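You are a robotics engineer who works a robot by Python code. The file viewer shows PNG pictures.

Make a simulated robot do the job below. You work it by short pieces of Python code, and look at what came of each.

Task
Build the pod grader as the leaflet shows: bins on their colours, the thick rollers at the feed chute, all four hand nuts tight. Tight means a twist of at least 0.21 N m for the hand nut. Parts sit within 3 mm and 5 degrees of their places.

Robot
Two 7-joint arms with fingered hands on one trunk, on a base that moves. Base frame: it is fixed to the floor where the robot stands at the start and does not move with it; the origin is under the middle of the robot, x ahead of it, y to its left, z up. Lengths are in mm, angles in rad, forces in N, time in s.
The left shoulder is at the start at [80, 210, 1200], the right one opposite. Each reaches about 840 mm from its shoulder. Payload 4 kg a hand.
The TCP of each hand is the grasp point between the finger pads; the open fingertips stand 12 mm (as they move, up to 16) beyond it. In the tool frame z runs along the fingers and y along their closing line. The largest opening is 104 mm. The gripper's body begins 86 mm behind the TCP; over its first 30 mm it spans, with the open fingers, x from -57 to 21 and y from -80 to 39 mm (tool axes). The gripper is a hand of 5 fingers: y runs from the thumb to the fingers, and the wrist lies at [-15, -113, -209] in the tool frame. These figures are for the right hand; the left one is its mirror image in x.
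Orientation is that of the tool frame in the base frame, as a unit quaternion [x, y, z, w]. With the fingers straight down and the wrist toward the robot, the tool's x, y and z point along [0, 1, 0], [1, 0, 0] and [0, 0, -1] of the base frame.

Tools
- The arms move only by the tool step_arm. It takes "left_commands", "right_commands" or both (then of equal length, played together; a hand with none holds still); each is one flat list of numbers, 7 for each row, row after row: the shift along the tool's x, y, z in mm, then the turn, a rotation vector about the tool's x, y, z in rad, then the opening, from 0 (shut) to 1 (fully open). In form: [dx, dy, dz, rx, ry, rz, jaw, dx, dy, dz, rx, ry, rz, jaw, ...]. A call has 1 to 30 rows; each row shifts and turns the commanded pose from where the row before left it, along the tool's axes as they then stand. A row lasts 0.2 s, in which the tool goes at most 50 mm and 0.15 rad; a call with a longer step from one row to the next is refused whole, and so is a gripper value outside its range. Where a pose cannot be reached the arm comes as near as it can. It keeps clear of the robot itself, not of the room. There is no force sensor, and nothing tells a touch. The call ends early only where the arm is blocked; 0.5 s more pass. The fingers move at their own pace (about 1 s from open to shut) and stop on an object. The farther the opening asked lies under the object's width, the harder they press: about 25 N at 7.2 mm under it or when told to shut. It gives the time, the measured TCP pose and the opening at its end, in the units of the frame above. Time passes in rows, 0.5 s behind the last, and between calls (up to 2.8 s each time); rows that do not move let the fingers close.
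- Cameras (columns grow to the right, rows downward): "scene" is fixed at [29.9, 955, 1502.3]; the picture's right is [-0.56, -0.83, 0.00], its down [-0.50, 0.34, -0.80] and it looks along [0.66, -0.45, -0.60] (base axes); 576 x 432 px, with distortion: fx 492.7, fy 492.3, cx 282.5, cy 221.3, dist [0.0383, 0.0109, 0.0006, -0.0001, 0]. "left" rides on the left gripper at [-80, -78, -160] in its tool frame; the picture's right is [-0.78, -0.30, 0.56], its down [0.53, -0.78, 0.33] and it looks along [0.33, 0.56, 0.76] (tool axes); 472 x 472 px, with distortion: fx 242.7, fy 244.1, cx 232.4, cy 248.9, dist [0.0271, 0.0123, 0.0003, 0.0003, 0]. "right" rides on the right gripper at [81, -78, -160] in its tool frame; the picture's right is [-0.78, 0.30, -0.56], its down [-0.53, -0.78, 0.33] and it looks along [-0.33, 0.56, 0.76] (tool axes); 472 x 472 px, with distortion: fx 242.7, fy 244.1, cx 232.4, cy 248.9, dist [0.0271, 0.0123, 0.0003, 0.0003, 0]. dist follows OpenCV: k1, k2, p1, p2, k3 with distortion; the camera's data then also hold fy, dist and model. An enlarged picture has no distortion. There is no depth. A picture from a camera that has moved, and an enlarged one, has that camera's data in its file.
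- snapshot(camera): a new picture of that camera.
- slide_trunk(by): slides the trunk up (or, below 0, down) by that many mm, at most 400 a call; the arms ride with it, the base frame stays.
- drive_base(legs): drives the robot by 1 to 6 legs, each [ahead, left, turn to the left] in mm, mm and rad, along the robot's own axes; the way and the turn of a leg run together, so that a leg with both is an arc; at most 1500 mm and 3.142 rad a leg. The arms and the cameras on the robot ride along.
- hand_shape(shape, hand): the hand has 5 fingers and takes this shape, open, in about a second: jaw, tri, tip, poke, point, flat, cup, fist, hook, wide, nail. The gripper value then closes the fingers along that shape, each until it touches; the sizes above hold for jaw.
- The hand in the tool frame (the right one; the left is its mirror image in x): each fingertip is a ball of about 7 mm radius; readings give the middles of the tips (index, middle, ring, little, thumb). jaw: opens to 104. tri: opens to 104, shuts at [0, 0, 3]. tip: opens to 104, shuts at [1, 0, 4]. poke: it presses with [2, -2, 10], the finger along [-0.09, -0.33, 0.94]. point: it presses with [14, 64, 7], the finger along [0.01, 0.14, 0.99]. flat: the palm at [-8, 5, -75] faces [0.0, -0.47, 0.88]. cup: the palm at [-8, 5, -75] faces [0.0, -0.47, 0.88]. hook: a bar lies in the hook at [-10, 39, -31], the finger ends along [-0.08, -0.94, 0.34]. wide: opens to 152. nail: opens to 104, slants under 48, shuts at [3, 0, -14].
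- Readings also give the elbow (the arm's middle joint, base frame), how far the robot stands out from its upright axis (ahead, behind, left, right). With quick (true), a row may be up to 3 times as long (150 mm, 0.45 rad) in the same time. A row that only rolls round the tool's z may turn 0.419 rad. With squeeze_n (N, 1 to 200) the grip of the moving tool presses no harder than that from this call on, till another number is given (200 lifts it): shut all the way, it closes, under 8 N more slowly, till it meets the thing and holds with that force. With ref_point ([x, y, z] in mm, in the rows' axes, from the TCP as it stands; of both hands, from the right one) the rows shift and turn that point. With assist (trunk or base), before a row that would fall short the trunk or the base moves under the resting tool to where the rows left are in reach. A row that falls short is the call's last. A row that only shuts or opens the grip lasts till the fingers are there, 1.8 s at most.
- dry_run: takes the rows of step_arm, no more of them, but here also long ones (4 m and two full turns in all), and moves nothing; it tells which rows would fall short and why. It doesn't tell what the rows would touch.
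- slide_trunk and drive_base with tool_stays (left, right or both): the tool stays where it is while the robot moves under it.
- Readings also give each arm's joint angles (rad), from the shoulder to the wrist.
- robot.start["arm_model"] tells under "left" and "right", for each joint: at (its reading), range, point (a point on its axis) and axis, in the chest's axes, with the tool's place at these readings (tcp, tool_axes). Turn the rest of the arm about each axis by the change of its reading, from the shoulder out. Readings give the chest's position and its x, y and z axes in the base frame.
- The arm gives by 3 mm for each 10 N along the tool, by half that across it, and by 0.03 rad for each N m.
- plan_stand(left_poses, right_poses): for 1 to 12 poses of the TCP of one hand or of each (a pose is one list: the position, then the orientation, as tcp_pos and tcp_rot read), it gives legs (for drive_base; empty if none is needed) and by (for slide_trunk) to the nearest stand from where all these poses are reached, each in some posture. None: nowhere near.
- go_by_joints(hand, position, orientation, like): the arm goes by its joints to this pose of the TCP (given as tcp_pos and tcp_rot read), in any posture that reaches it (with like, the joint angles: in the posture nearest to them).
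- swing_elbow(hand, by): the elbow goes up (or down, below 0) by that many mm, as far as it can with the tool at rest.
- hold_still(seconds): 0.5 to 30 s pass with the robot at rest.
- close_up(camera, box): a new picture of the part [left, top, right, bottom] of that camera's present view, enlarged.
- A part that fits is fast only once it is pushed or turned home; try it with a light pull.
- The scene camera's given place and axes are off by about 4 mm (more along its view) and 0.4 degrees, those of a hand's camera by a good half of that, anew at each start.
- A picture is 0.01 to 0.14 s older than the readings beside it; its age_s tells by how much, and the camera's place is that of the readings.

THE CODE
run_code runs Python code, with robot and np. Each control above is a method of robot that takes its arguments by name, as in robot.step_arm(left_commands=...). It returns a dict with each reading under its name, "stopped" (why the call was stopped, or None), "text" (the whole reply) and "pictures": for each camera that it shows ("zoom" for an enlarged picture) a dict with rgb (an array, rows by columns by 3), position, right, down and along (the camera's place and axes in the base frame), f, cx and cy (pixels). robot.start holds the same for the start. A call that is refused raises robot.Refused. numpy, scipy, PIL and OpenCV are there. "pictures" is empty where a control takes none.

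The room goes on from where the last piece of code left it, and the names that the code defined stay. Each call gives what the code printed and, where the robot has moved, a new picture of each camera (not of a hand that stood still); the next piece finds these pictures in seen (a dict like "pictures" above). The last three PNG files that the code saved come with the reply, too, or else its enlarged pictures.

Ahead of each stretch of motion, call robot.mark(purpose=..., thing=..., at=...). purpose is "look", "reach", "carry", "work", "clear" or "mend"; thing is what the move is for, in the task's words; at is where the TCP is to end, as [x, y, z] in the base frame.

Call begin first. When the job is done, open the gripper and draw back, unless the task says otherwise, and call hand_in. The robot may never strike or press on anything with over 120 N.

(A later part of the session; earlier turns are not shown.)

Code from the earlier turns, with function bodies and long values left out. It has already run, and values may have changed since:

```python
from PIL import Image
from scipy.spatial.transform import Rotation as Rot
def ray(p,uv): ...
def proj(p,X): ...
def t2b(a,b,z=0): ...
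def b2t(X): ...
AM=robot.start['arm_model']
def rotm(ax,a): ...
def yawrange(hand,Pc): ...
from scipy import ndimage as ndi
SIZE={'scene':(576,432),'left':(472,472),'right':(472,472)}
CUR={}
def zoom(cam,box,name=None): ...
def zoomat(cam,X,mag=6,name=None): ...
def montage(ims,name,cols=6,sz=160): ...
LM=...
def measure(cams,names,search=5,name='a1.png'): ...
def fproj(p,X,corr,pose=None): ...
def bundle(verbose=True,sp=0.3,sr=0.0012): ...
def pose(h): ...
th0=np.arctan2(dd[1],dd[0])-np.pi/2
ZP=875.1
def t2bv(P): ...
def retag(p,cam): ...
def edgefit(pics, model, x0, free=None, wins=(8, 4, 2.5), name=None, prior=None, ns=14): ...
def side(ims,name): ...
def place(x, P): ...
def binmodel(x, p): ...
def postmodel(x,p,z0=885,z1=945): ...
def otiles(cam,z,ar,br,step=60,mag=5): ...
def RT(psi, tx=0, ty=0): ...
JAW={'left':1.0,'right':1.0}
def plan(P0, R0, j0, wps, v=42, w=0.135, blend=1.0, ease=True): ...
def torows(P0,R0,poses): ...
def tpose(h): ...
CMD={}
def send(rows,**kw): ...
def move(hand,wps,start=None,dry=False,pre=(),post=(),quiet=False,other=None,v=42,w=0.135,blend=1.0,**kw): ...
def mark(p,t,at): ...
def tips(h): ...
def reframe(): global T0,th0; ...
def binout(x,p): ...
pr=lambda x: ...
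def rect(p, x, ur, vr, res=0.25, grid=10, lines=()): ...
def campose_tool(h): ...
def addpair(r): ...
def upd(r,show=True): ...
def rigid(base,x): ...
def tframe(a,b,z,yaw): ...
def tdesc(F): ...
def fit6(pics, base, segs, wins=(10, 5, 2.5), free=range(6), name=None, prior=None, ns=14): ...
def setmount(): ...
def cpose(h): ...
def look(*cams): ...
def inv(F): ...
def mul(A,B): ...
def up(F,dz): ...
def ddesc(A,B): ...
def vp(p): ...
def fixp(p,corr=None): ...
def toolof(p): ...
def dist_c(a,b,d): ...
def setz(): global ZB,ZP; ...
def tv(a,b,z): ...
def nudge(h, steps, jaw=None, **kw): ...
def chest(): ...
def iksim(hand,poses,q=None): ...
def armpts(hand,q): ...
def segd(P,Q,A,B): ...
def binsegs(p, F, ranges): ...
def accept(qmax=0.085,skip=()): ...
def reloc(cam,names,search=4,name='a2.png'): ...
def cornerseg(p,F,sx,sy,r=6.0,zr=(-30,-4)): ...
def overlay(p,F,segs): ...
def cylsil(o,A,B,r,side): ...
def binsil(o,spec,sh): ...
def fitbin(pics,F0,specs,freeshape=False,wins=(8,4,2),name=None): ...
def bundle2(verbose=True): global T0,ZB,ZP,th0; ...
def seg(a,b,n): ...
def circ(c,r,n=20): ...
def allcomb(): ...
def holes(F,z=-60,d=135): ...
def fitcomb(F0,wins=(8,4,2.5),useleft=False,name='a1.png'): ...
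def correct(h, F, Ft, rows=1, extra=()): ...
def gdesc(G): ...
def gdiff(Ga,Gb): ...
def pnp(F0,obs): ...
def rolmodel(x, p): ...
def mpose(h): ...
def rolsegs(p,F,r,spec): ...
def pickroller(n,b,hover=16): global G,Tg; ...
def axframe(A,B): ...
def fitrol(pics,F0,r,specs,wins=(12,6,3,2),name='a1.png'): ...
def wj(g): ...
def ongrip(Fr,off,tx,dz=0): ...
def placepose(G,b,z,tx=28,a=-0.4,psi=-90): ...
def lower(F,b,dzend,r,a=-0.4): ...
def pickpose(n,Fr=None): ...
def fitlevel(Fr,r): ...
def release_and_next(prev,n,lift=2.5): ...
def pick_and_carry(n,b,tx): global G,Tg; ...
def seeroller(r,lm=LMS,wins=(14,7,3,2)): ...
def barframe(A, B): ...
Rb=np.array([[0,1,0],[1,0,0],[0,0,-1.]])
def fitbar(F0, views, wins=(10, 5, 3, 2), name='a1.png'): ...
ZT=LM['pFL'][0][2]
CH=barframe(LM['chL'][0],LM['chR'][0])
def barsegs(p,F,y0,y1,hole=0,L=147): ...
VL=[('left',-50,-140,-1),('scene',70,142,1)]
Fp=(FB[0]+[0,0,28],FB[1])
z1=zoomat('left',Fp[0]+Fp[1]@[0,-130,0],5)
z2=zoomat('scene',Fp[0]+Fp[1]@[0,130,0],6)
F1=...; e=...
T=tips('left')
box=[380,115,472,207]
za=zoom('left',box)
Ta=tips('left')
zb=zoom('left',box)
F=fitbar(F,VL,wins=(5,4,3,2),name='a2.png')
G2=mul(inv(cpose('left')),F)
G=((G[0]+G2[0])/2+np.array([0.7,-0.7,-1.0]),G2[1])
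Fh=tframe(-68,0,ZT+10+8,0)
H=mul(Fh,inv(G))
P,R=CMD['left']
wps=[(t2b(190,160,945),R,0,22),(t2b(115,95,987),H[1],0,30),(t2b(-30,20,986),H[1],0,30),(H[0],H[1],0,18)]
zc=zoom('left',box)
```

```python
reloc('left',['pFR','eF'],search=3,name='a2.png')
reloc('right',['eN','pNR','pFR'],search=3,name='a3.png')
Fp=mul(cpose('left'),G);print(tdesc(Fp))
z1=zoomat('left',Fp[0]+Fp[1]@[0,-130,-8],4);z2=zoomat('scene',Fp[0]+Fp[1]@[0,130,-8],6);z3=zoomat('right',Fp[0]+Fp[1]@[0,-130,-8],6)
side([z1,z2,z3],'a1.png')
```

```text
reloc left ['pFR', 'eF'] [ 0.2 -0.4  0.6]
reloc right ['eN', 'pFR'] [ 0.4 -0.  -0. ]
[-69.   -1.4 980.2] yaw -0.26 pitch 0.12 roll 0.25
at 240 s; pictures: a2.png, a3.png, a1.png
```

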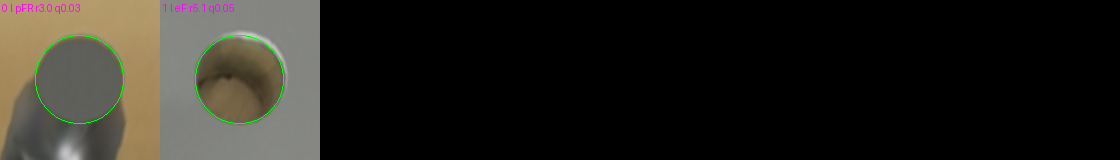

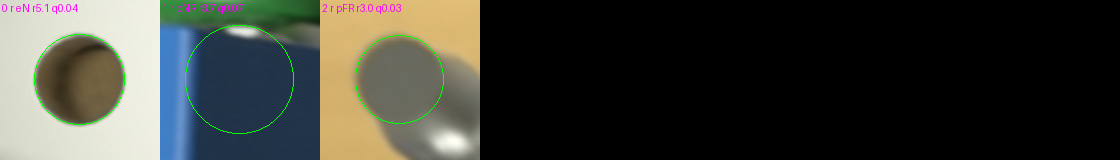

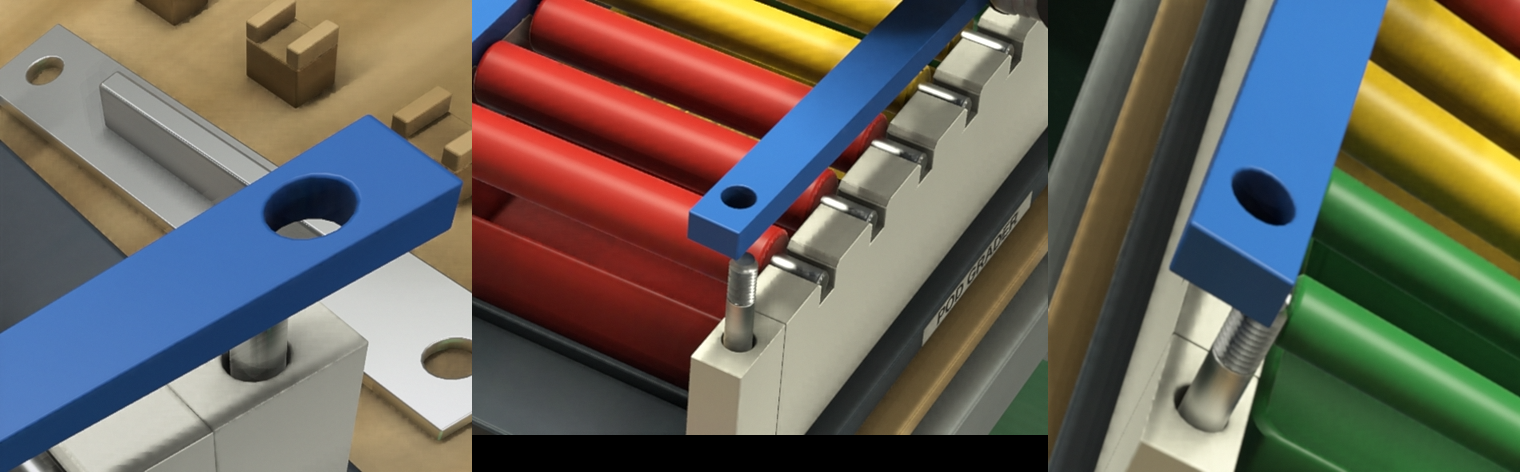

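```python
F1,e=pnp(Fp,[(z1,(0,-135,0),(311,206)),(z1,(8,-148,0),(370,114)),(z1,(-8,-148,0),(463,181)),(z1,(-8,-148,-10),(452,228)),
 (z2,(0,135,0),(266,197)),(z2,(8,148,0),(217,210)),(z2,(-8,148,0),(267,231)),(z2,(-8,148,-10),(267,259)),(z2,(8,148,-10),(217,238)),
 (z3,(0,-135,0),(215,197)),(z3,(-8,-148,0),(142,223)),(z3,(8,-148,0),(246,283)),(z3,(8,-148,-10),(223,326)),(z3,(-8,-148,-10),(122,268))])
print(tdesc(F1),e,holes(F1,-10))
V3=VL+[('right',-40,-140,-1)]
F=fitbar(F1,V3,wins=(5,4,3,2))
G2=mul(inv(cpose('left')),F);print(G2[0],gdiff(G,G2))
print([b2t(LM[k][0]) for k in('pNL','pNR')])
```

```text
[-70.   -1.1 981.1] yaw -2.34 pitch -0.48 roll 0.61 4.630447266274871 [array([-64.4, 133.9, 972.5]), array([ -75.4, -135.9,  969.6])]
bar [-69.6  -1.2 980.5] yaw -2.48 pitch -0.94 roll 0.48 [array([-63.6, 133.7, 971.6]), array([ -75.2, -136. ,  969.4])] 0.14
[ -3.3   0.4 -16.4] ([0.16, -0.55, -0.25], [-1.0, 0.14, 2.25])
[array([-68. , 135. , 962.6]), array([ -68. , -135. ,  962.6])]
at 240 s; pictures: a1.png
```

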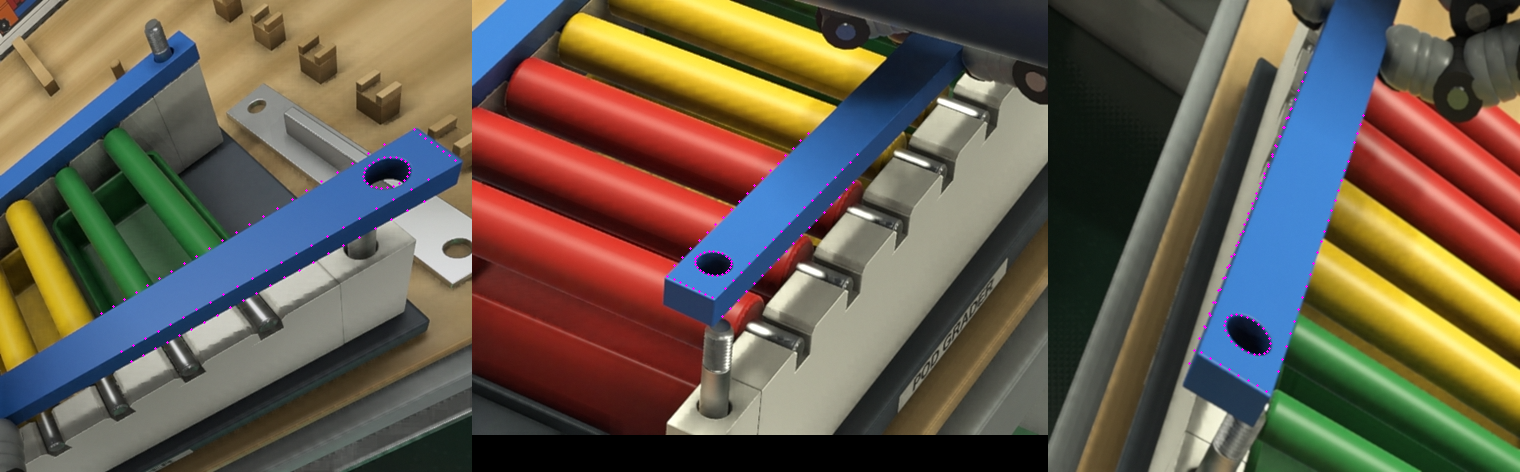

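```python
G=G2
Ft=tframe(-68,0,ZT+10+3.5,0)
mark('carry','blue bar',mul(Ft,inv(G))[0])
correct('left',F,Ft,rows=2)
look('left','scene','right')
reloc('left',['pFR','eF'],search=3,name='a2.png');reloc('right',['eN','pFR'],search=3,name='a2.png')
Fp=mul(cpose('left'),G);print('pred',tdesc(Fp))
F=fitbar(Fp,V3,wins=(8,5,3,2))
G2=mul(inv(cpose('left')),F);print(G2[0],gdiff(G,G2))
```

```text
left [-65.7   2.2 960.1] psi 1.67 tilt [-1.28, -1.77] gap 11.5 q [0.22, 1.67, -1.79, 2.11, 0.91, -1.57, 2.01] t 240.7 | off [ 1.2 -1.8  0.5]
reloc left ['pFR', 'eF'] [-0.4 -0.5 -0.2]
reloc right ['eN', 'pFR'] [ 0.4  0.  -0.1]
pred [-65.4  -0.8 975.9] yaw 0.23 pitch 0.00 roll 0.16
bar [-66.   -0.7 975.9] yaw 0.29 pitch 1.04 roll -0.06 [array([-66.9, 134.3, 965.8]), array([ -65.5, -135.7,  966.1])] 0.09
[ -3.3  -0.2 -16.5] ([0.06, -0.59, -0.05], [1.05, -0.19, -0.09])
at 241 s; pictures: scene, left, a2.png, a1.png
```

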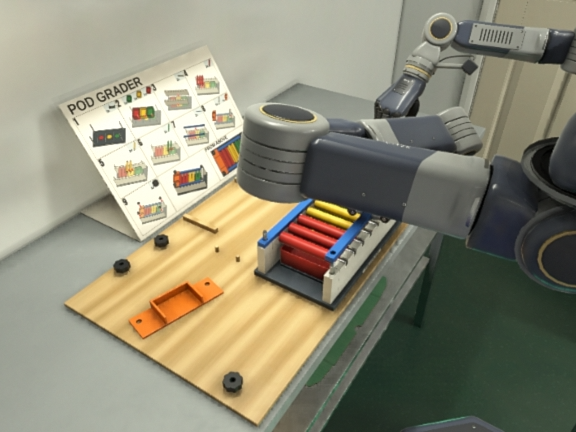

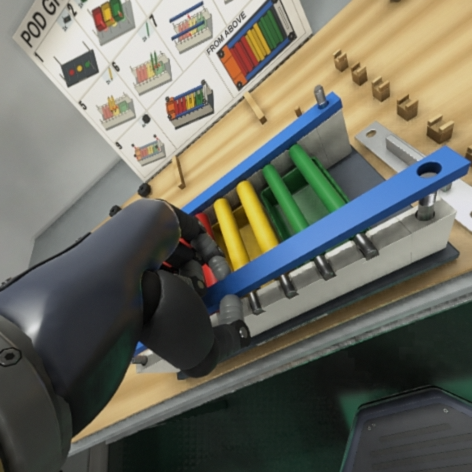

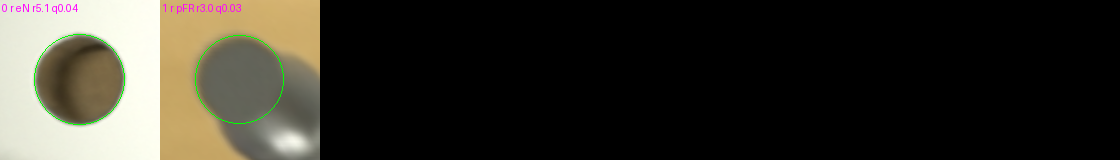

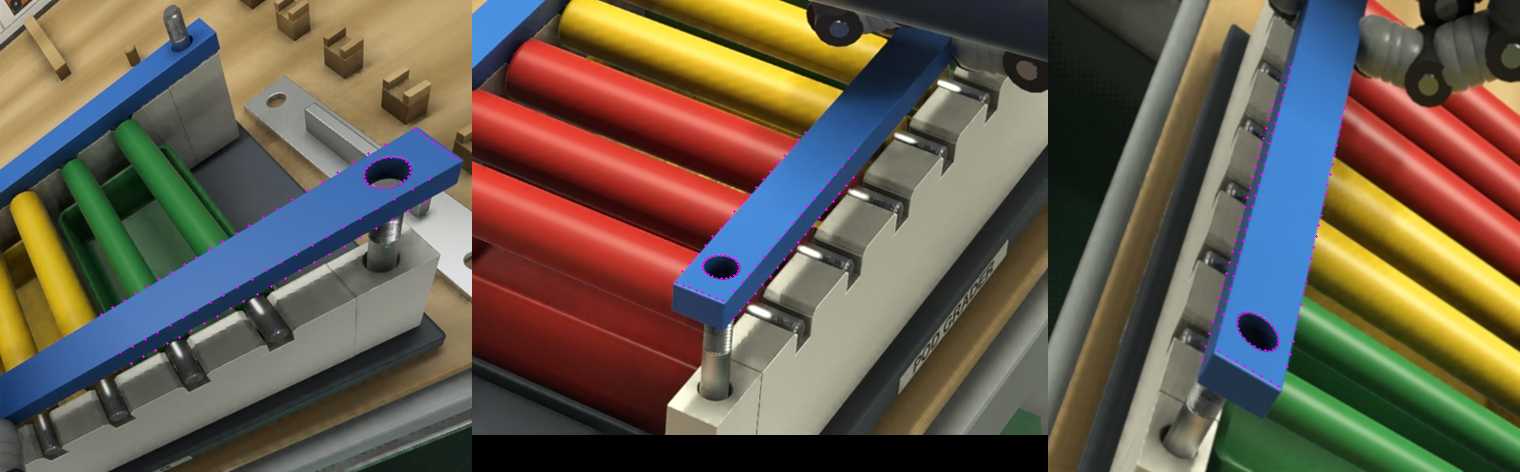

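```python
nudge('left',[(-2.2,0.8,-1,-0.3),(0,0,-2,0),(0,0,-3,0)])
look('left','scene','right')
reloc('left',['pFR','eF'],search=3,name='a2.png');reloc('right',['eN','pFR'],search=3,name='a2.png')
G=G2;Fp=mul(cpose('left'),G);print('pred',tdesc(Fp))
F=fitbar(Fp,V3,wins=(8,5,3,2))
G2=mul(inv(cpose('left')),F);print(G2[0],gdiff(G,G2))
```

```text
left [-68.6   2.9 955.5] psi 1.10 tilt [-1.22, -1.66] gap 12.1 q [0.22, 1.66, -1.8, 2.12, 0.89, -1.57, 2.01] t 241.6 | off [ 0.6 -2.   1.9]
reloc left ['pFR', 'eF'] [ 0.  -0.4  0.3]
reloc right ['eN', 'pFR'] [0.3 0.  0. ]
pred [-68.9  -0.4 971.5] yaw -0.12 pitch 1.01 roll -0.04
bar [-69.7  -1.6 971.5] yaw 0.70 pitch 3.24 roll -0.36 [array([-72. , 133.3, 960.6]), array([ -68.6, -136.7,  962.3])] 0.19
[ -4.5  -1.  -16.5] ([-1.19, -0.83, 0.01], [2.21, -0.27, -0.91])
at 242 s; pictures: scene, left, a2.png, a1.png
```

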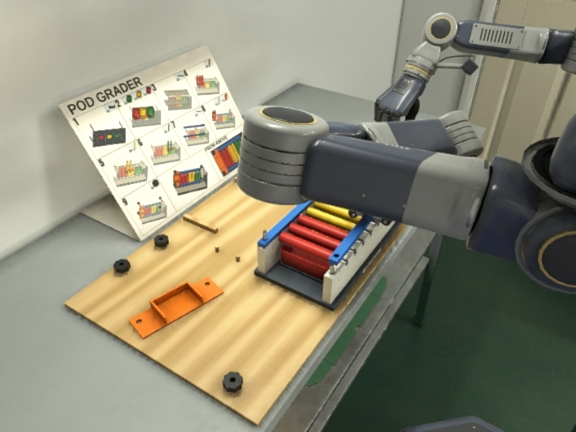

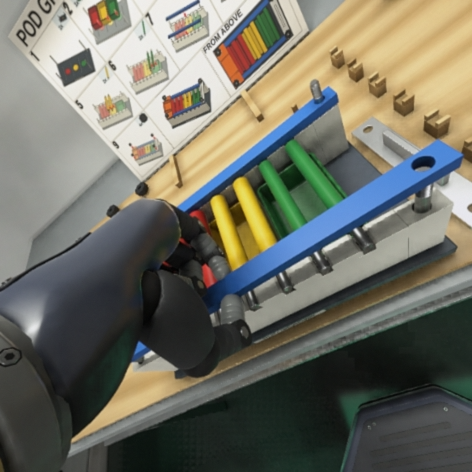

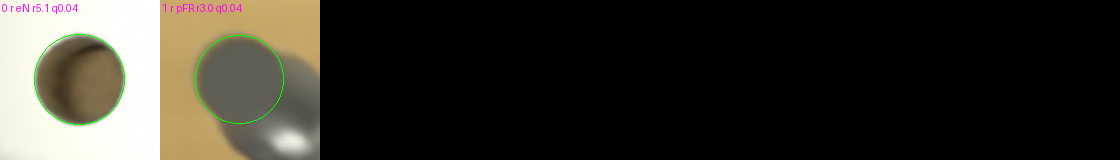

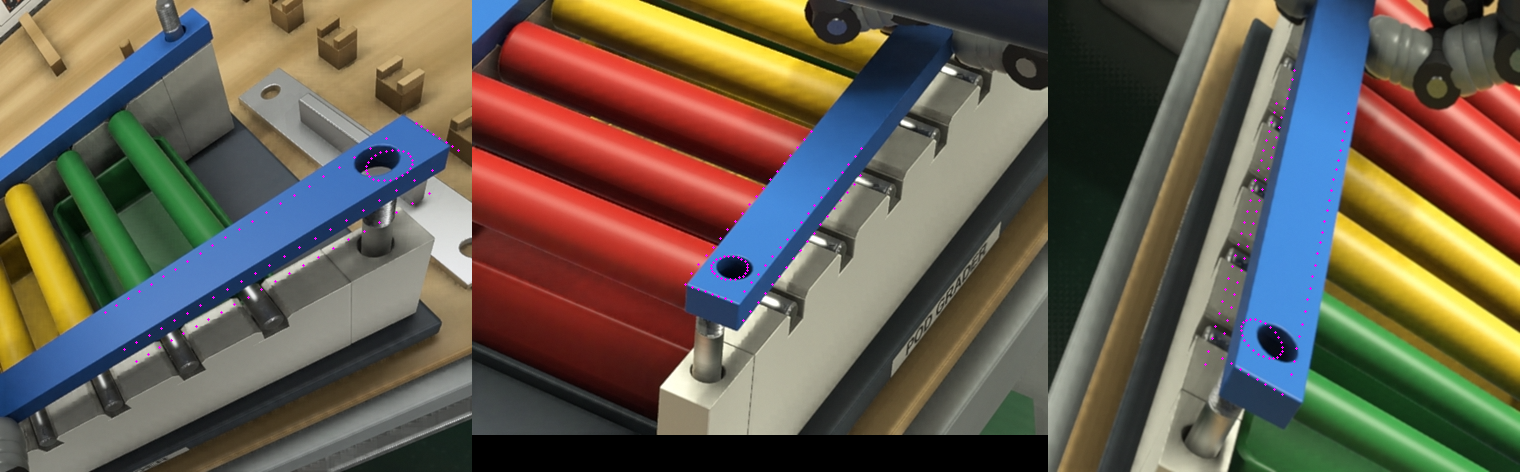

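```python
def multibar(Fp,views,yaws=(-3,-1.5,0,1.5,3),name='a1.png'):
    ps=[]
    for cam,y0,y1,h in views:
        p=CUR[cam];uv=proj(p,[Fp[0]+Fp[1][:,1]*y for y in(y0,y1+np.sign(y1)*8)]);ext=np.abs(uv[1]-uv[0]).max()*1.25+35
        o,d=ray(p,uv.mean(0));ps.append(zoomat(cam,o+d*200,float(np.clip(SIZE[cam][1]/ext,1.5,6))))
    best=[]
    def score(F):
        s=[]
        for p,v in zip(ps,views):
            S=np.array(barsegs(p,F,*v[1:]));X=S.mean(1)@F[1].T+F[0];uv=proj(fixp(p),X)
            g=p.setdefault('grad',np.sqrt(sum(ndi.gaussian_gradient_magnitude(p['rgb'][...,k].astype(float),1.5)**2 for k in range(3))))
            s.append(np.mean(np.minimum(ndi.map_coordinates(g,[uv[:,1],uv[:,0]],order=1),12)))
        return np.mean(s)
    for y in yaws:
        F=(Fp[0],rotm([0,0,1],np.radians(y))@Fp[1])
        for w in((10,6),(3,2)): F,q=fit6(ps,F,[barsegs(p,F,*v[1:]) for p,v in zip(ps,views)],wins=w,ns=1)
        best.append((score(F),q,F))
    best.sort(key=lambda t:-t[0]);F=best[0][2]
    F,q=fit6(ps,F,[barsegs(p,F,*v[1:]) for p,v in zip(ps,views)],wins=(3,2),ns=1,name=name)
    print('scores',[round(b[0],1) for b in best],'bar',tdesc(F),holes(F,-10),round(q,2));return F
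F=multibar(Fp,V3)
G2=mul(inv(cpose('left')),F);print(G2[0],gdiff(G,G2));print(tips('left')[[0,4]])
```

```text
scores [np.float64(11.8), np.float64(11.7), np.float64(8.0), np.float64(5.9), np.float64(5.3)] bar [-68.8  -1.2 972.4] yaw 1.71 pitch 0.53 roll -0.22 [array([-72.9, 133.7, 961.9]), array([ -64.9, -136.1,  962.9])] 0.11
[ -4.   -0.1 -17.4] ([-0.76, 0.12, -0.9], [-0.53, -0.14, -1.82])
[[ -3.6  12.3 -14.6]
 [ -3.  -15.7 -15.7]]
at 242 s; pictures: a1.png
```

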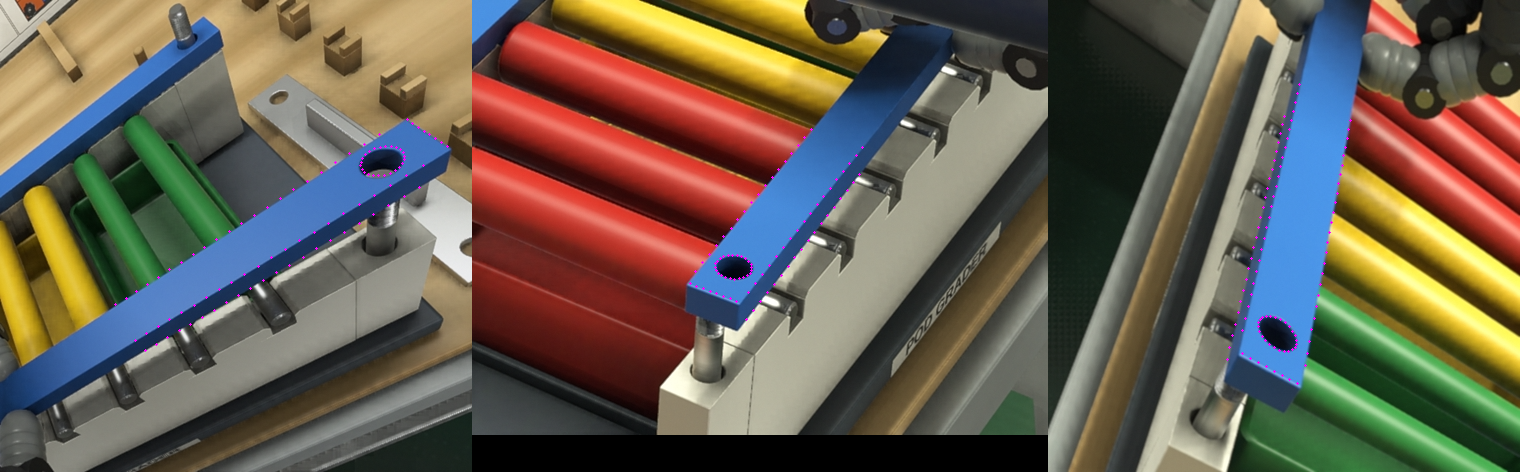

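```python
mark('mend','blue bar',CMD['left'][0]+[0,0,3])
nudge('left',[(0,0,3,0),(0.6,1.0,0.3,-1.5)])
def checkbar():
    global F,G
    look('left','scene','right')
    reloc('left',['pFR','eF'],search=3,name='a2.png');reloc('right',['eN','pFR'],search=3,name='a2.png')
    Fp=mul(cpose('left'),G);print('pred',tdesc(Fp))
    F=multibar(Fp,V3,yaws=(-2,-1,0,1,2))
    G2=mul(inv(cpose('left')),F);print(G2[0],gdiff(G,G2));print(tips('left')[[0,4]]);G=G2
G=G2;checkbar()
```

```text
left [-68.6   2.4 955.9] psi -0.40 tilt [-1.34, -2.0] gap 11.5 q [0.23, 1.68, -1.8, 2.13, 0.89, -1.54, 2.0] t 242.3 | off [ 0.  -3.4 -1. ]
reloc left ['pFR', 'eF'] [ 0.3 -0.8 -0.2]
reloc right ['eN', 'pFR'] [ 0.4  0.  -0.1]
pred [-69.2  -0.1 974.4] yaw 0.26 pitch 0.44 roll -0.54
scores [np.float64(11.3), np.float64(10.8), np.float64(10.7), np.float64(7.7), np.float64(7.2)] bar [-68.4  -0.6 972.5] yaw 0.71 pitch -0.43 roll 0.77 [array([-70. , 134.5, 964.3]), array([ -66.6, -135.4,  960.7])] 0.11
[ -4.5   0.7 -15.5] ([-0.46, 0.82, 1.89], [-0.86, 1.33, -0.38])
[[ -3.6  12.3 -14.6]
 [ -3.  -15.7 -15.7]]
at 242 s; pictures: scene, a2.png, a1.png
```

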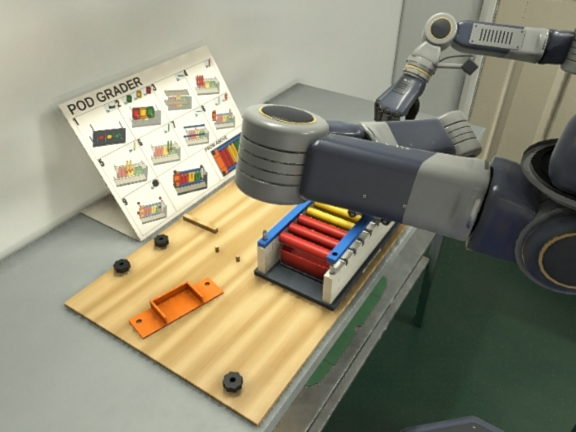

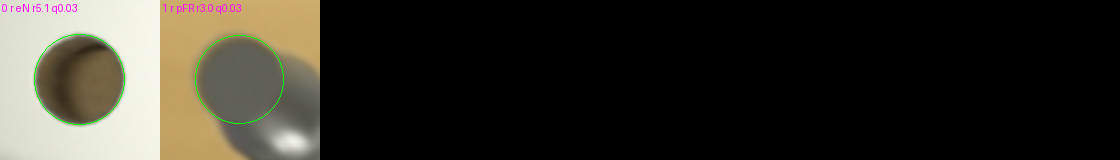

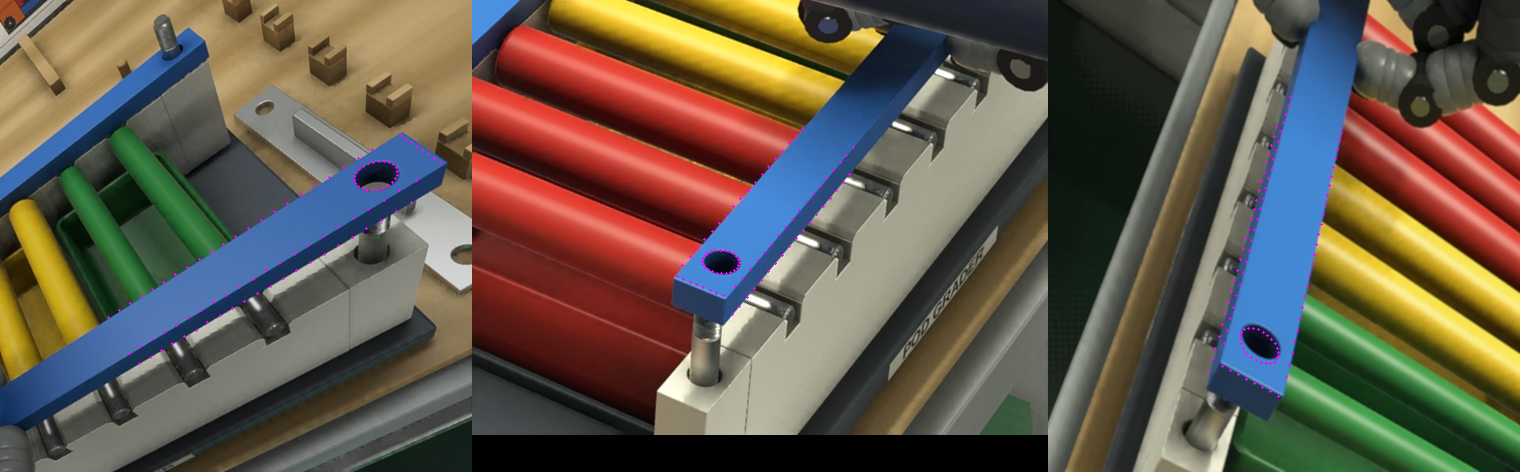

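```python
mark('carry','blue bar',CMD['left'][0]+[0,0,-8])
nudge('left',[(0.4,0.5,0,-0.7),(0,0,-2,0),(0,0,-2.5,0),(0,0,-3,0)])
checkbar()
```

```text
left [-69.2   4.3 948.2] psi -0.87 tilt [-1.19, -1.96] gap 11.5 q [0.24, 1.66, -1.83, 2.13, 0.86, -1.52, 2.0] t 243.5 | off [-1.  -2.1 -1.2]
reloc left ['pFR', 'eF'] [ 0.2 -0.3  0.5]
reloc right ['eN', 'pFR'] [ 0.3 -0.   0.1]
pred [-67.9  -0.7 964.2] yaw 0.18 pitch -0.27 roll 0.84
scores [np.float64(11.6), np.float64(11.6), np.float64(11.6), np.float64(11.6), np.float64(7.2)] bar [-68.7  -0.6 965.2] yaw -0.11 pitch -0.11 roll 0.85 [array([-68.4, 134.6, 957.2]), array([ -68.9, -135.4,  953.2])] 0.11
[ -4.4  -0.  -16.5] ([0.1, -0.79, -1.02], [0.17, 0.0, 0.29])
[[ -3.6  12.3 -14.6]
 [ -3.  -15.7 -15.7]]
at 243 s; pictures: scene, left, a2.png, a1.png
```

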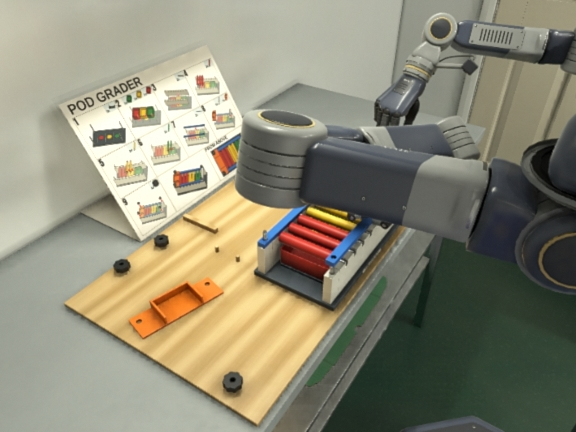

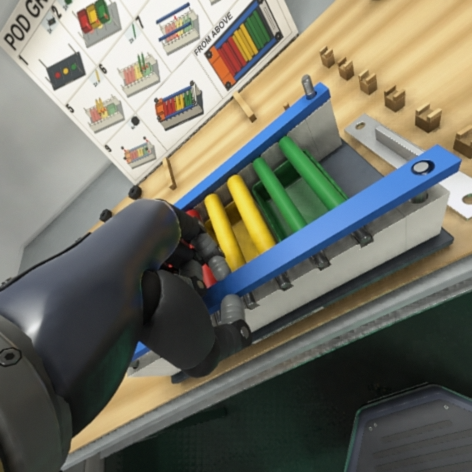

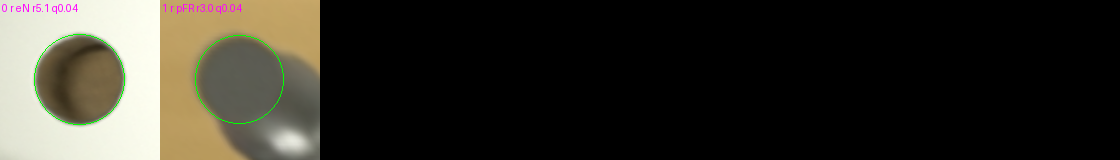

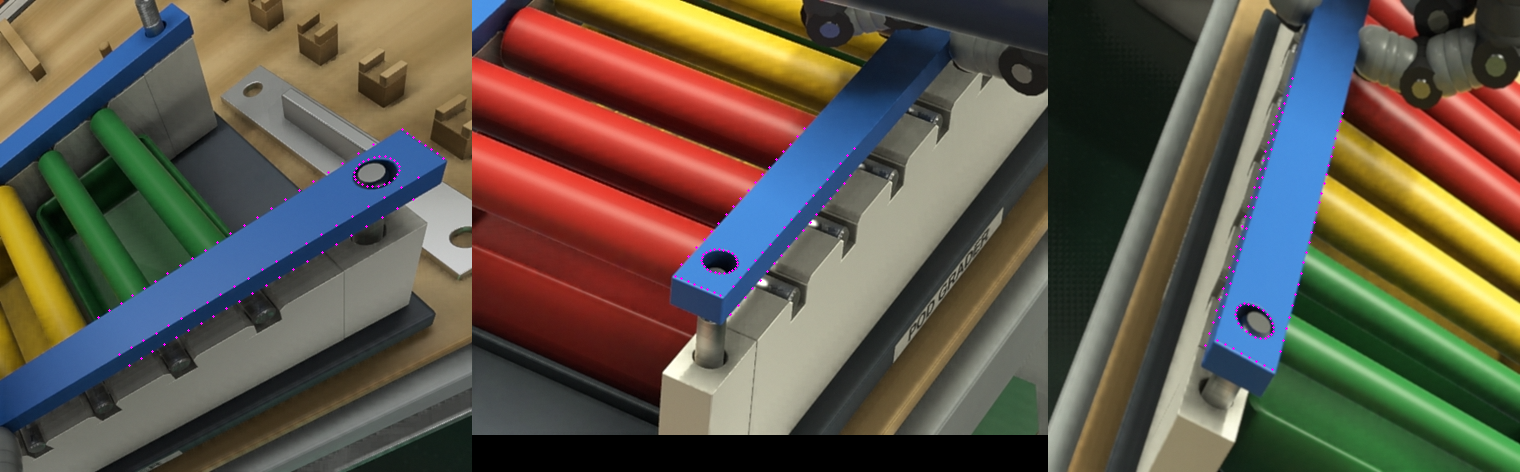

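```python
mark('carry','blue bar',CMD['left'][0]+[0,0,-16])
nudge('left',[(0,0.3,-5,0),(0,0.3,-6,0),(0,0,-5,0)])
mark('clear','blue bar',CMD['left'][0]+[0,0,50])
nudge('left',[(0,0,0,0,wj(30)),(0,0,8,0,wj(32)),(0,0,20,0,wj(36)),(0,0,25,0,wj(40))])
look('left','scene','right')
reloc('left',['pFR','eF','pNR'],search=3,name='a2.png');reloc('right',['eN','pFR','pNR'],search=3,name='a2.png')
F=multibar(tframe(-68,0,ZP+70,0),V3,yaws=(0,));print(ZP+70)
```

```text
left [-66.9   4.1 933.8] psi -0.87 tilt [-1.35, -1.99] gap 11.9 q [0.23, 1.63, -1.88, 2.12, 0.82, -1.5, 2.02] t 244.4 | off [ 1.2 -2.8  0.4]
left [-67.2   5.2 986.1] psi -0.96 tilt [-1.26, -2.05] gap 40.9 q [0.26, 1.74, -1.7, 2.15, 1.0, -1.56, 1.94] t 246.5 | off [ 0.9 -1.7 -0.3]
reloc left ['pFR', 'eF', 'pNR'] [-0.2  0.2  0.4]
reloc right ['eN', 'pFR', 'pNR'] [ 0.2 -0.1 -0.1]
scores [np.float64(11.4)] bar [-68.4   0.3 943.3] yaw -0.12 pitch -0.07 roll -0.26 [array([-68.1, 135.3, 932.7]), array([ -68.7, -134.7,  933.9])] 0.16
943.2970075009873
at 247 s; pictures: scene, left, a2.png, a1.png
```

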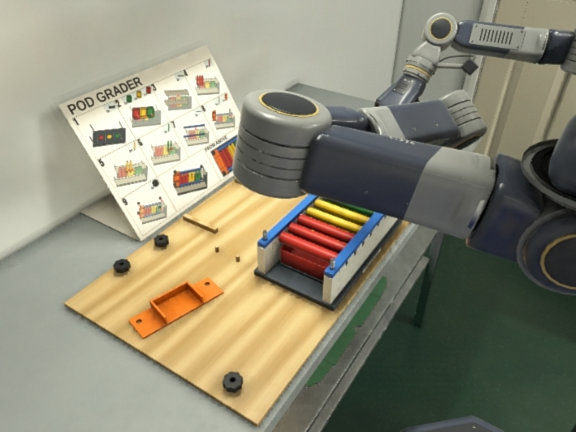

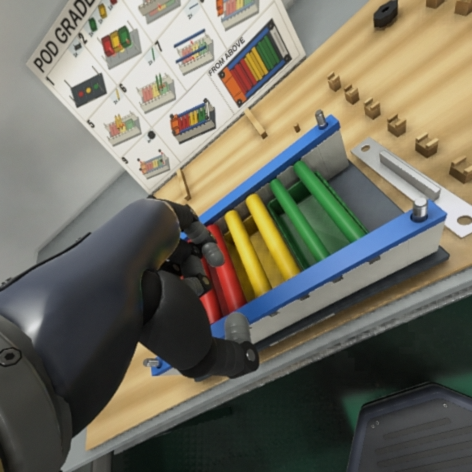

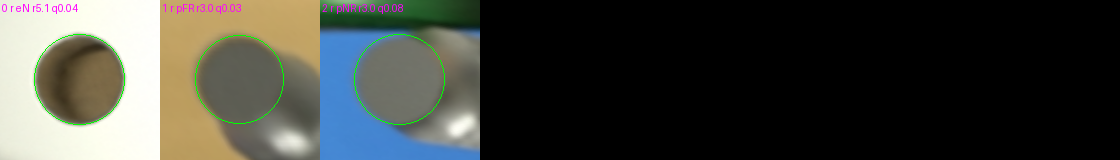

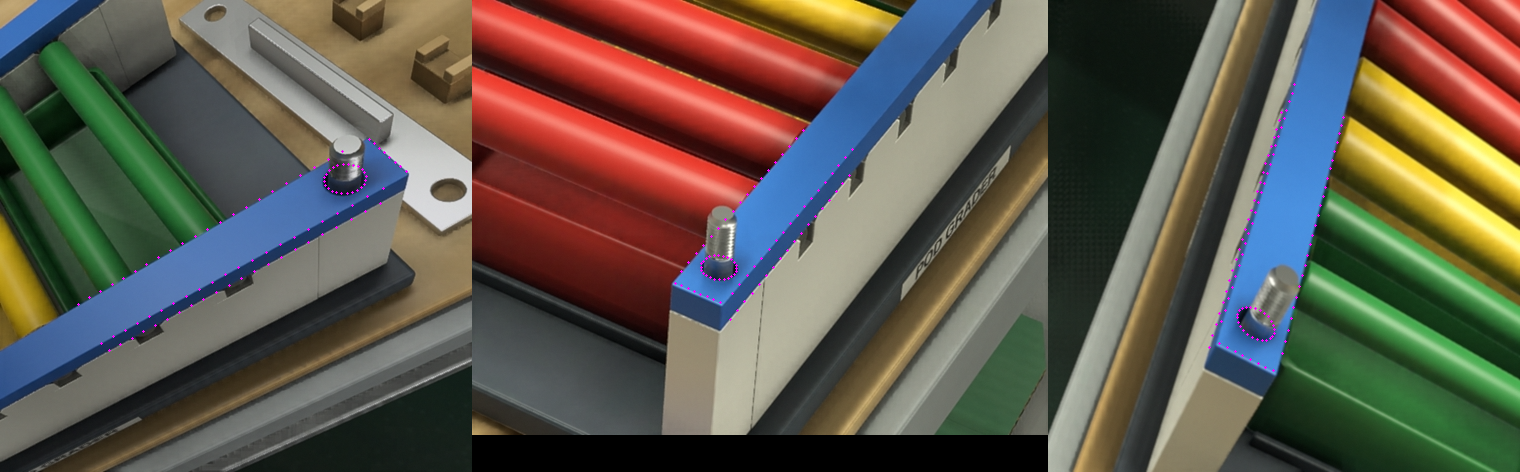

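```python
EB=barframe(LM['eF'][0],LM['eN'][0]);print(tdesc(EB),np.linalg.norm(LM['eF'][0]-LM['eN'][0]),tdesc(CH))
z1=zoom('left',[345,130,472,257]);z2=zoomat('right',EB[0],3.2);z3=zoom('left',[205,0,315,110]);z4=zoom('left',[150,75,230,155])
def ebsegs():
    s=seg((-12,-80,0),(12,-80,0),5)+seg((-12,80,0),(12,80,0),5)+seg((-12,-80,0),(-12,80,0),20)+seg((12,-80,0),(12,80,0),20)
    for x in(-3,3): s+=seg((x,-40,18),(x,40,18),14)
    for y in(-40,40): s+=seg((-3,y,18),(3,y,18),3)+seg((3,y,0),(3,y,18),4)+seg((-3,y,0),(-3,y,18),4)
    return s
side([overlay(z1,EB,ebsegs()),overlay(z2,EB,ebsegs()),z3,z4],'a1.png')
```

```text
[   7.3 -179.   864.3] yaw -87.22 pitch 0.00 roll 0.02 136.00929685711685 [159.1 285.3 863.9] yaw -16.03 pitch 0.00 roll -0.00
at 247 s; pictures: a1.png
```

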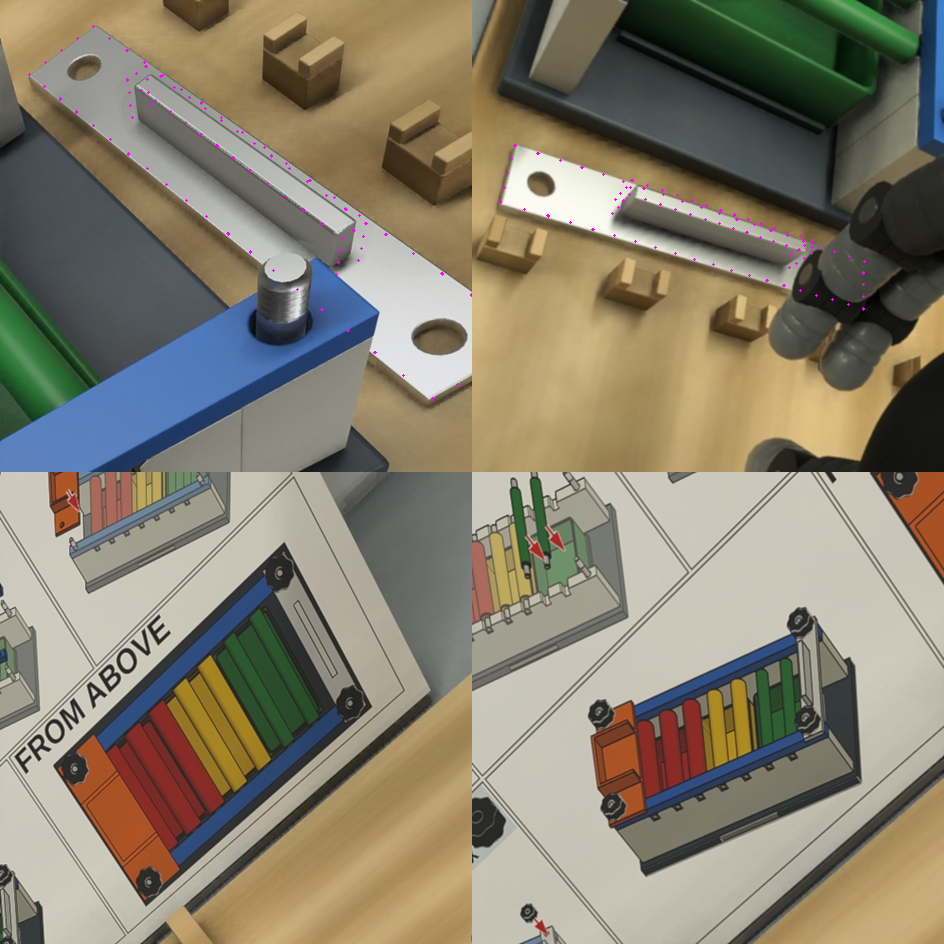

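```python
for h in('left','right'): print(h,np.round(AM[h]['range'],2).tolist() if 'range' in AM[h] else AM[h].keys())
def simpath(h,wps,q=None,start=None):
    P0,R0=CMD[h] if start is None else start
    ps=plan(P0,R0,0,[(P,R,0) for P,R in wps]);o=iksim(h,ps,q);print(h,len(ps),'rows',''.join('.' if k else 'X' for _,k in o),np.round(o[-1][0],2));return o[-1][0]
Pc=CH[0]+CH[1]@[-8,0,13]
q=simpath('left',[(t2b(60,200,1000),RT(-60)),(Pc+[0,0,40],RT(-106)),(Pc,RT(-106))])
q=simpath('left',[(Pc+[0,0,100],RT(-95)),(t2b(0,127,1000),RT(0)),(t2b(0,127,961),RT(0))],q,(Pc,RT(-106)))
Pe=EB[0]+[0,0,13]
q=simpath('right',[(Pe+[0,0,60],RT(93)),(Pe,RT(93))])
q=simpath('right',[(Pe+[0,0,120],RT(93)),(t2b(0,-135,990),RT(90)),(t2b(0,-135,961),RT(90))],q,(Pe,RT(93)))
C=chest()
for h in('left','right'):
    for a,b in[(68,135),(-68,135),(68,-135),(-68,-135)]:
        Pc_=inv(C)[0]+inv(C)[1]@t2b(a,b,968);print(h,a,b,Pc_.round(0),yawrange(h,Pc_))
print(C, np.degrees(th0))
```

```text
left [[-1.87, 1.87], [-1.15, 2.16], [-2.57, 2.57], [0.03, 2.57], [-2.86, 2.86], [-2.01, 2.01], [-3.0, 3.0]]
right [[-1.87, 1.87], [-1.15, 2.16], [-2.57, 2.57], [0.03, 2.57], [-2.86, 2.86], [-2.01, 2.01], [-3.0, 3.0]]
left 16 rows ...............X [ 0.4  1.4 -1.6  0.1  2.1 -1.7 -2.1]
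left 17 rows ................. [ 0.7  2.  -2.   2.1  1.  -1.   1.7]
right 5 rows ..... [ 1.   1.3 -1.6  1.5  1.9 -1.2 -1.2]
right 6 rows ...... [ 0.9  1.4 -1.6  1.6  1.9 -1.2 -0.9]
left 68 135 [ 509.  139. -232.] [-200, 137]
left -68 135 [ 373.  138. -232.] [-229, 91]
left 68 -135 [ 511. -131. -231.] [-137, 74]
left -68 -135 [ 375. -132. -232.] [-229, 97]
right 68 135 [ 509.  139. -232.] [-74, 137]
right -68 135 [ 373.  138. -232.] [-126, 229]
right 68 -135 [ 511. -131. -231.] [-171, 200]
right -68 -135 [ 375. -132. -232.] [-206, 137]
(array([ 195.1,  279.2, 1200.6]), array([[ 0.9, -0.4,  0. ],
       [ 0.4,  0.9,  0. ],
       [-0. ,  0. ,  1. ]])) 22.539212805678048
at 247 s; pictures: none, as the robot has not moved
```

```python
Rc=RT(-106,0,12);Pc=CH[0]+CH[1]@[-8,0,13]
q=simpath('left',[(t2b(60,200,1000),RT(-60,0,6)),(Pc+[0,0,40],Rc),(Pc,Rc)])
q=simpath('left',[(Pc+[0,0,100],RT(-95,0,12)),(t2b(0,127,1000),RT(0,0,12)),(t2b(0,127,961),RT(0,0,12))],q,(Pc,Rc))
Re=RT(92.8);Pe=EB[0]+EB[1]@[0,-5,13];print(b2t(Pe),b2t(Pc))
wl=[(t2b(60,200,1000),RT(-60,0,6),wj(92)),(Pc+[0,0,45],Rc,wj(92)),(Pc+[0,0,25],Rc,wj(92),25)]
wr=[(Pe+tv(0,-12,60),Re,wj(22)),(Pe+[0,0,25],Re,wj(22),25)]
move('left',wl+[(Pc,Rc,wj(92))],start=CMD['left'],dry=True)
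move('right',wr+[(Pe,Re,wj(22))],start=CMD['right'],dry=True)
```

```text
left 16 rows ................ [ 0.7  1.4 -1.6  0.6  2.1 -1.5 -2.1]
left 17 rows ................. [ 0.5  2.  -2.   2.1  1.1 -1.2  1.7]
[   2.3 -179.3  877.3] [151.4 287.5 876.9]
left 17 rows: every row is in reach
left fingertips at the last pose, as now bent (base frame): [[634.0, 744.0, 891.0], [633.0, 775.0, 925.0], [647.0, 780.0, 937.0], [657.0, 782.0, 946.0], [627.0, 799.0, 892.0]]
right 6 rows: every row is in reach
right fingertips at the last pose, as now bent (base frame): [[656.0, 297.0, 873.0], [671.0, 304.0, 873.0], [696.0, 289.0, 932.0], [706.0, 293.0, 939.0], [678.0, 268.0, 874.0]]
at 247 s; pictures: scene
```

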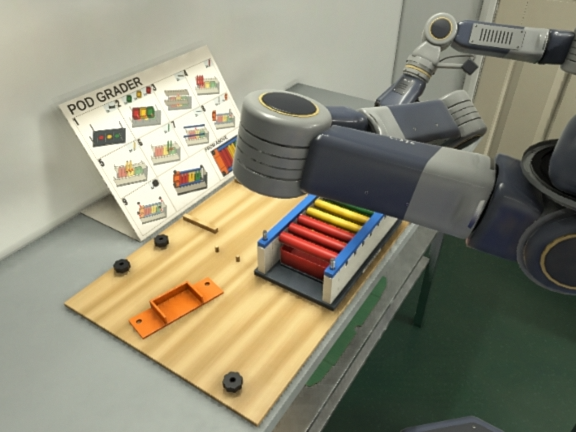

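```python
mark('reach','feed chute',Pc+[0,0,25])
upd(robot.hand_shape(shape='tri',hand='left'));JAW['left']=1
move('left',wl,start=CMD['left'])
mark('reach','end bar',Pe+[0,0,25])
move('right',wr,start=CMD['right'])
print(tips('left'),tips('right'))
look('left','scene','right')
reloc('right',['eN','pNR'],search=3,name='a2.png');reloc('left',['chL','chR','k3'],search=4,name='a3.png')
print(b2t(cpose('left')[0]),b2t(cpose('right')[0]))
```

```text
left [152.3 287.6 904.1] psi -106.21 tilt [0.14, 11.97] gap 90.4 q [0.69, 1.37, -1.45, 0.64, 2.03, -1.53, -2.02] t 251.4 | off [0.8 0.1 2.2] [0.1, -0.03, 0.21]
right [   2.8 -176.1  903.4] psi 92.42 tilt [-0.02, 0.11] gap 20.6 q [0.99, 1.3, -1.61, 1.54, 1.89, -1.23, -1.18] t 252.8 | off [0.5 3.2 1.1] [-0.03, 0.11, 0.38]
[[ -8.5  53.    4.3]
 [  9.1  52.8   3.4]
 [ 24.9  -6.7 -54.5]
 [ 36.6  -7.3 -61.4]
 [  0.6 -53.9   2.5]] [[  8.   18.6   4.1]
 [ -9.3  17.2   3.9]
 [-24.9  -6.7 -55.7]
 [-36.2  -8.  -62.2]
 [  0.4 -18.4   3.5]]
reloc right ['eN', 'pNR'] [ 0.1 -0.3 -0.1]
reloc left ['chL', 'chR'] [-0.5  0.3 -0.2]
[152.6 288.6 904.2] [   2.5 -176.7  903.4]
at 253 s; pictures: scene, right, left, a2.png, a3.png
```

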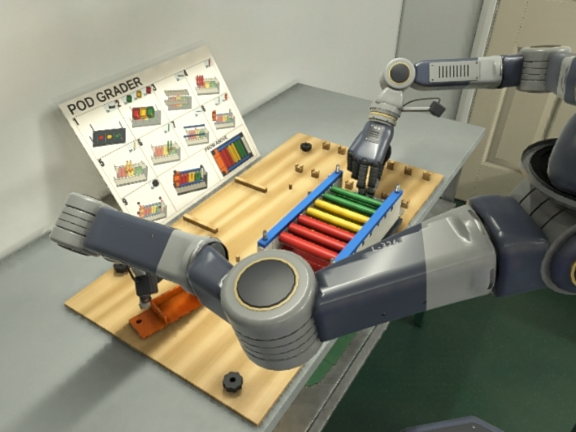

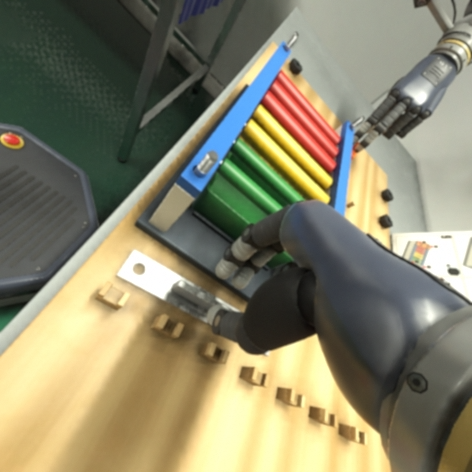

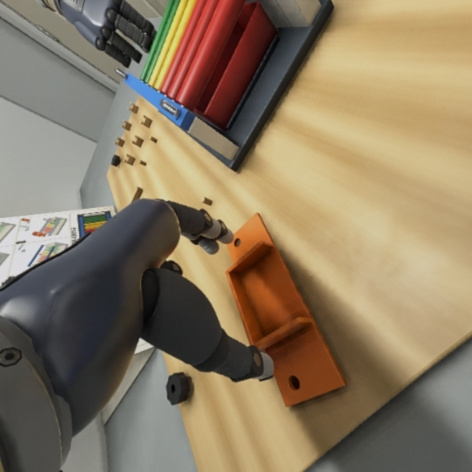

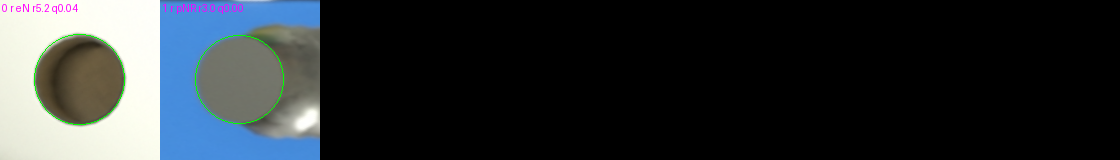

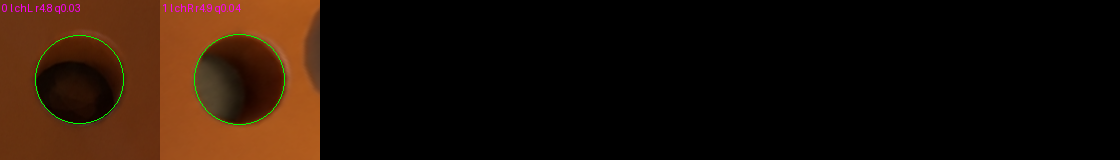

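```python
mark('reach','end bar',Pe)
nudge('right',[(-0.3,-2.6,-8,0.3),(0,0,-10,0),(0,0,-7,0)])
look('right');C=cpose('right');print(b2t(C[0]))
z1=zoomat('right',C[0],3.5)
side([z1,zoomat('scene',C[0]+[0,0,60],6)],'a1.png')
```

```text
right [   0.9 -179.6  879.2] psi 93.01 tilt [-0.03, 0.11] gap 20.7 q [1.0, 1.26, -1.65, 1.51, 1.88, -1.21, -1.24] t 253.8 | off [-1.2  2.3  1.9]
[   2.4 -181.2  877.1]
at 254 s; pictures: scene, right, a1.png
```

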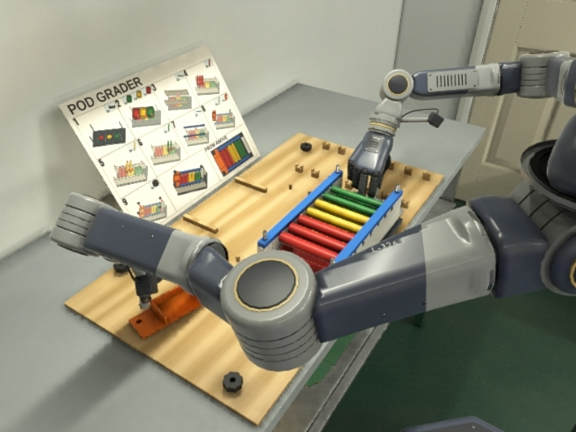

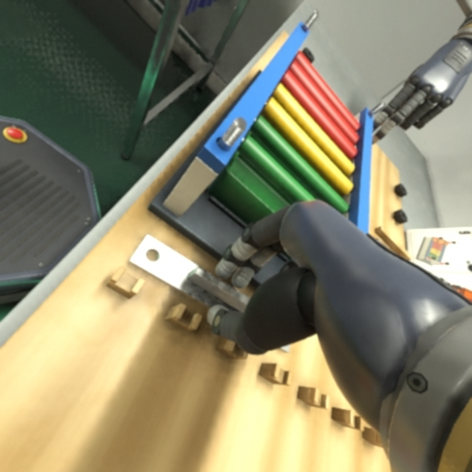

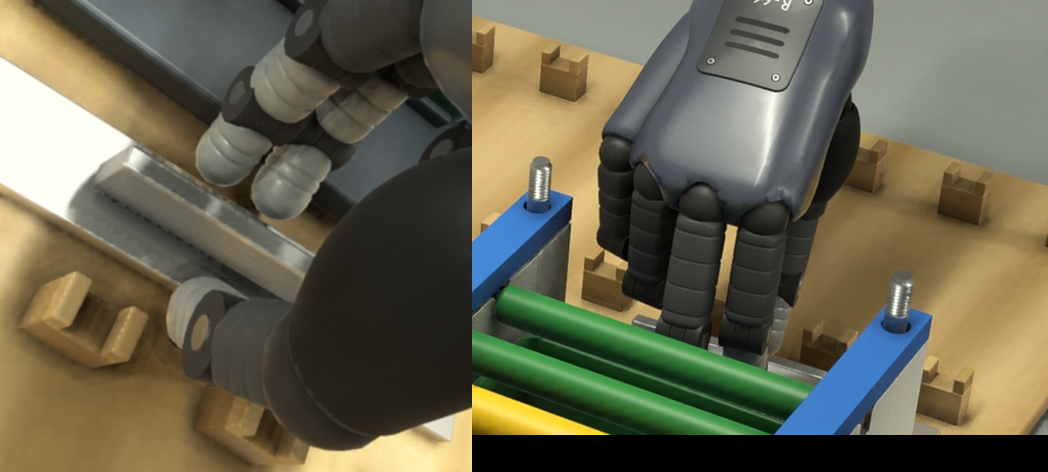

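```python
reloc('right',['eN','pNR'],search=3,name='a2.png');C0=cpose('right');print(b2t(C0[0]))
GE0=mul(inv(C0),EB)
P,R=CMD['right']
mark('carry','end bar',P+[0,0,35])
move('right',[(P+tv(0,0,35),R,0,14)],start=CMD['right'],pre=(0,0),squeeze_n=10)
print(tips('right'))
look('right','scene');reloc('right',['pNR'],search=3,name='a2.png')
C=cpose('right');Fp=mul(C,GE0);print(tdesc(Fp))
z1=zoomat('right',Fp[0]+Fp[1]@[0,-45,5],3.2)
side([z1,overlay(z1,Fp,ebsegs())],'a1.png')
```

```text
reloc right ['eN', 'pNR'] [-0.7 -0.2  1. ]
[   1.5 -181.   878.1]
right [  -0.8 -180.2  912.4] psi 93.00 tilt [-0.03, 0.11] gap 0.0 q [1.0, 1.32, -1.59, 1.55, 1.91, -1.26, -1.18] t 256.5 | off [-2.8  1.7  0.1] [-0.03, 0.11, 0.1]
[[  9.7   4.8   4.6]
 [ -9.2   6.8   3.9]
 [-25.3  -4.3 -64.8]
 [-37.3  -5.8 -70.1]
 [ -0.3 -10.2   2.2]]
reloc right ['pNR'] [-0.3 -0.1  0. ]
[   6.3 -177.9  898.1] yaw -87.17 pitch -0.05 roll 0.16
at 256 s; pictures: scene, right, a2.png, a1.png
```

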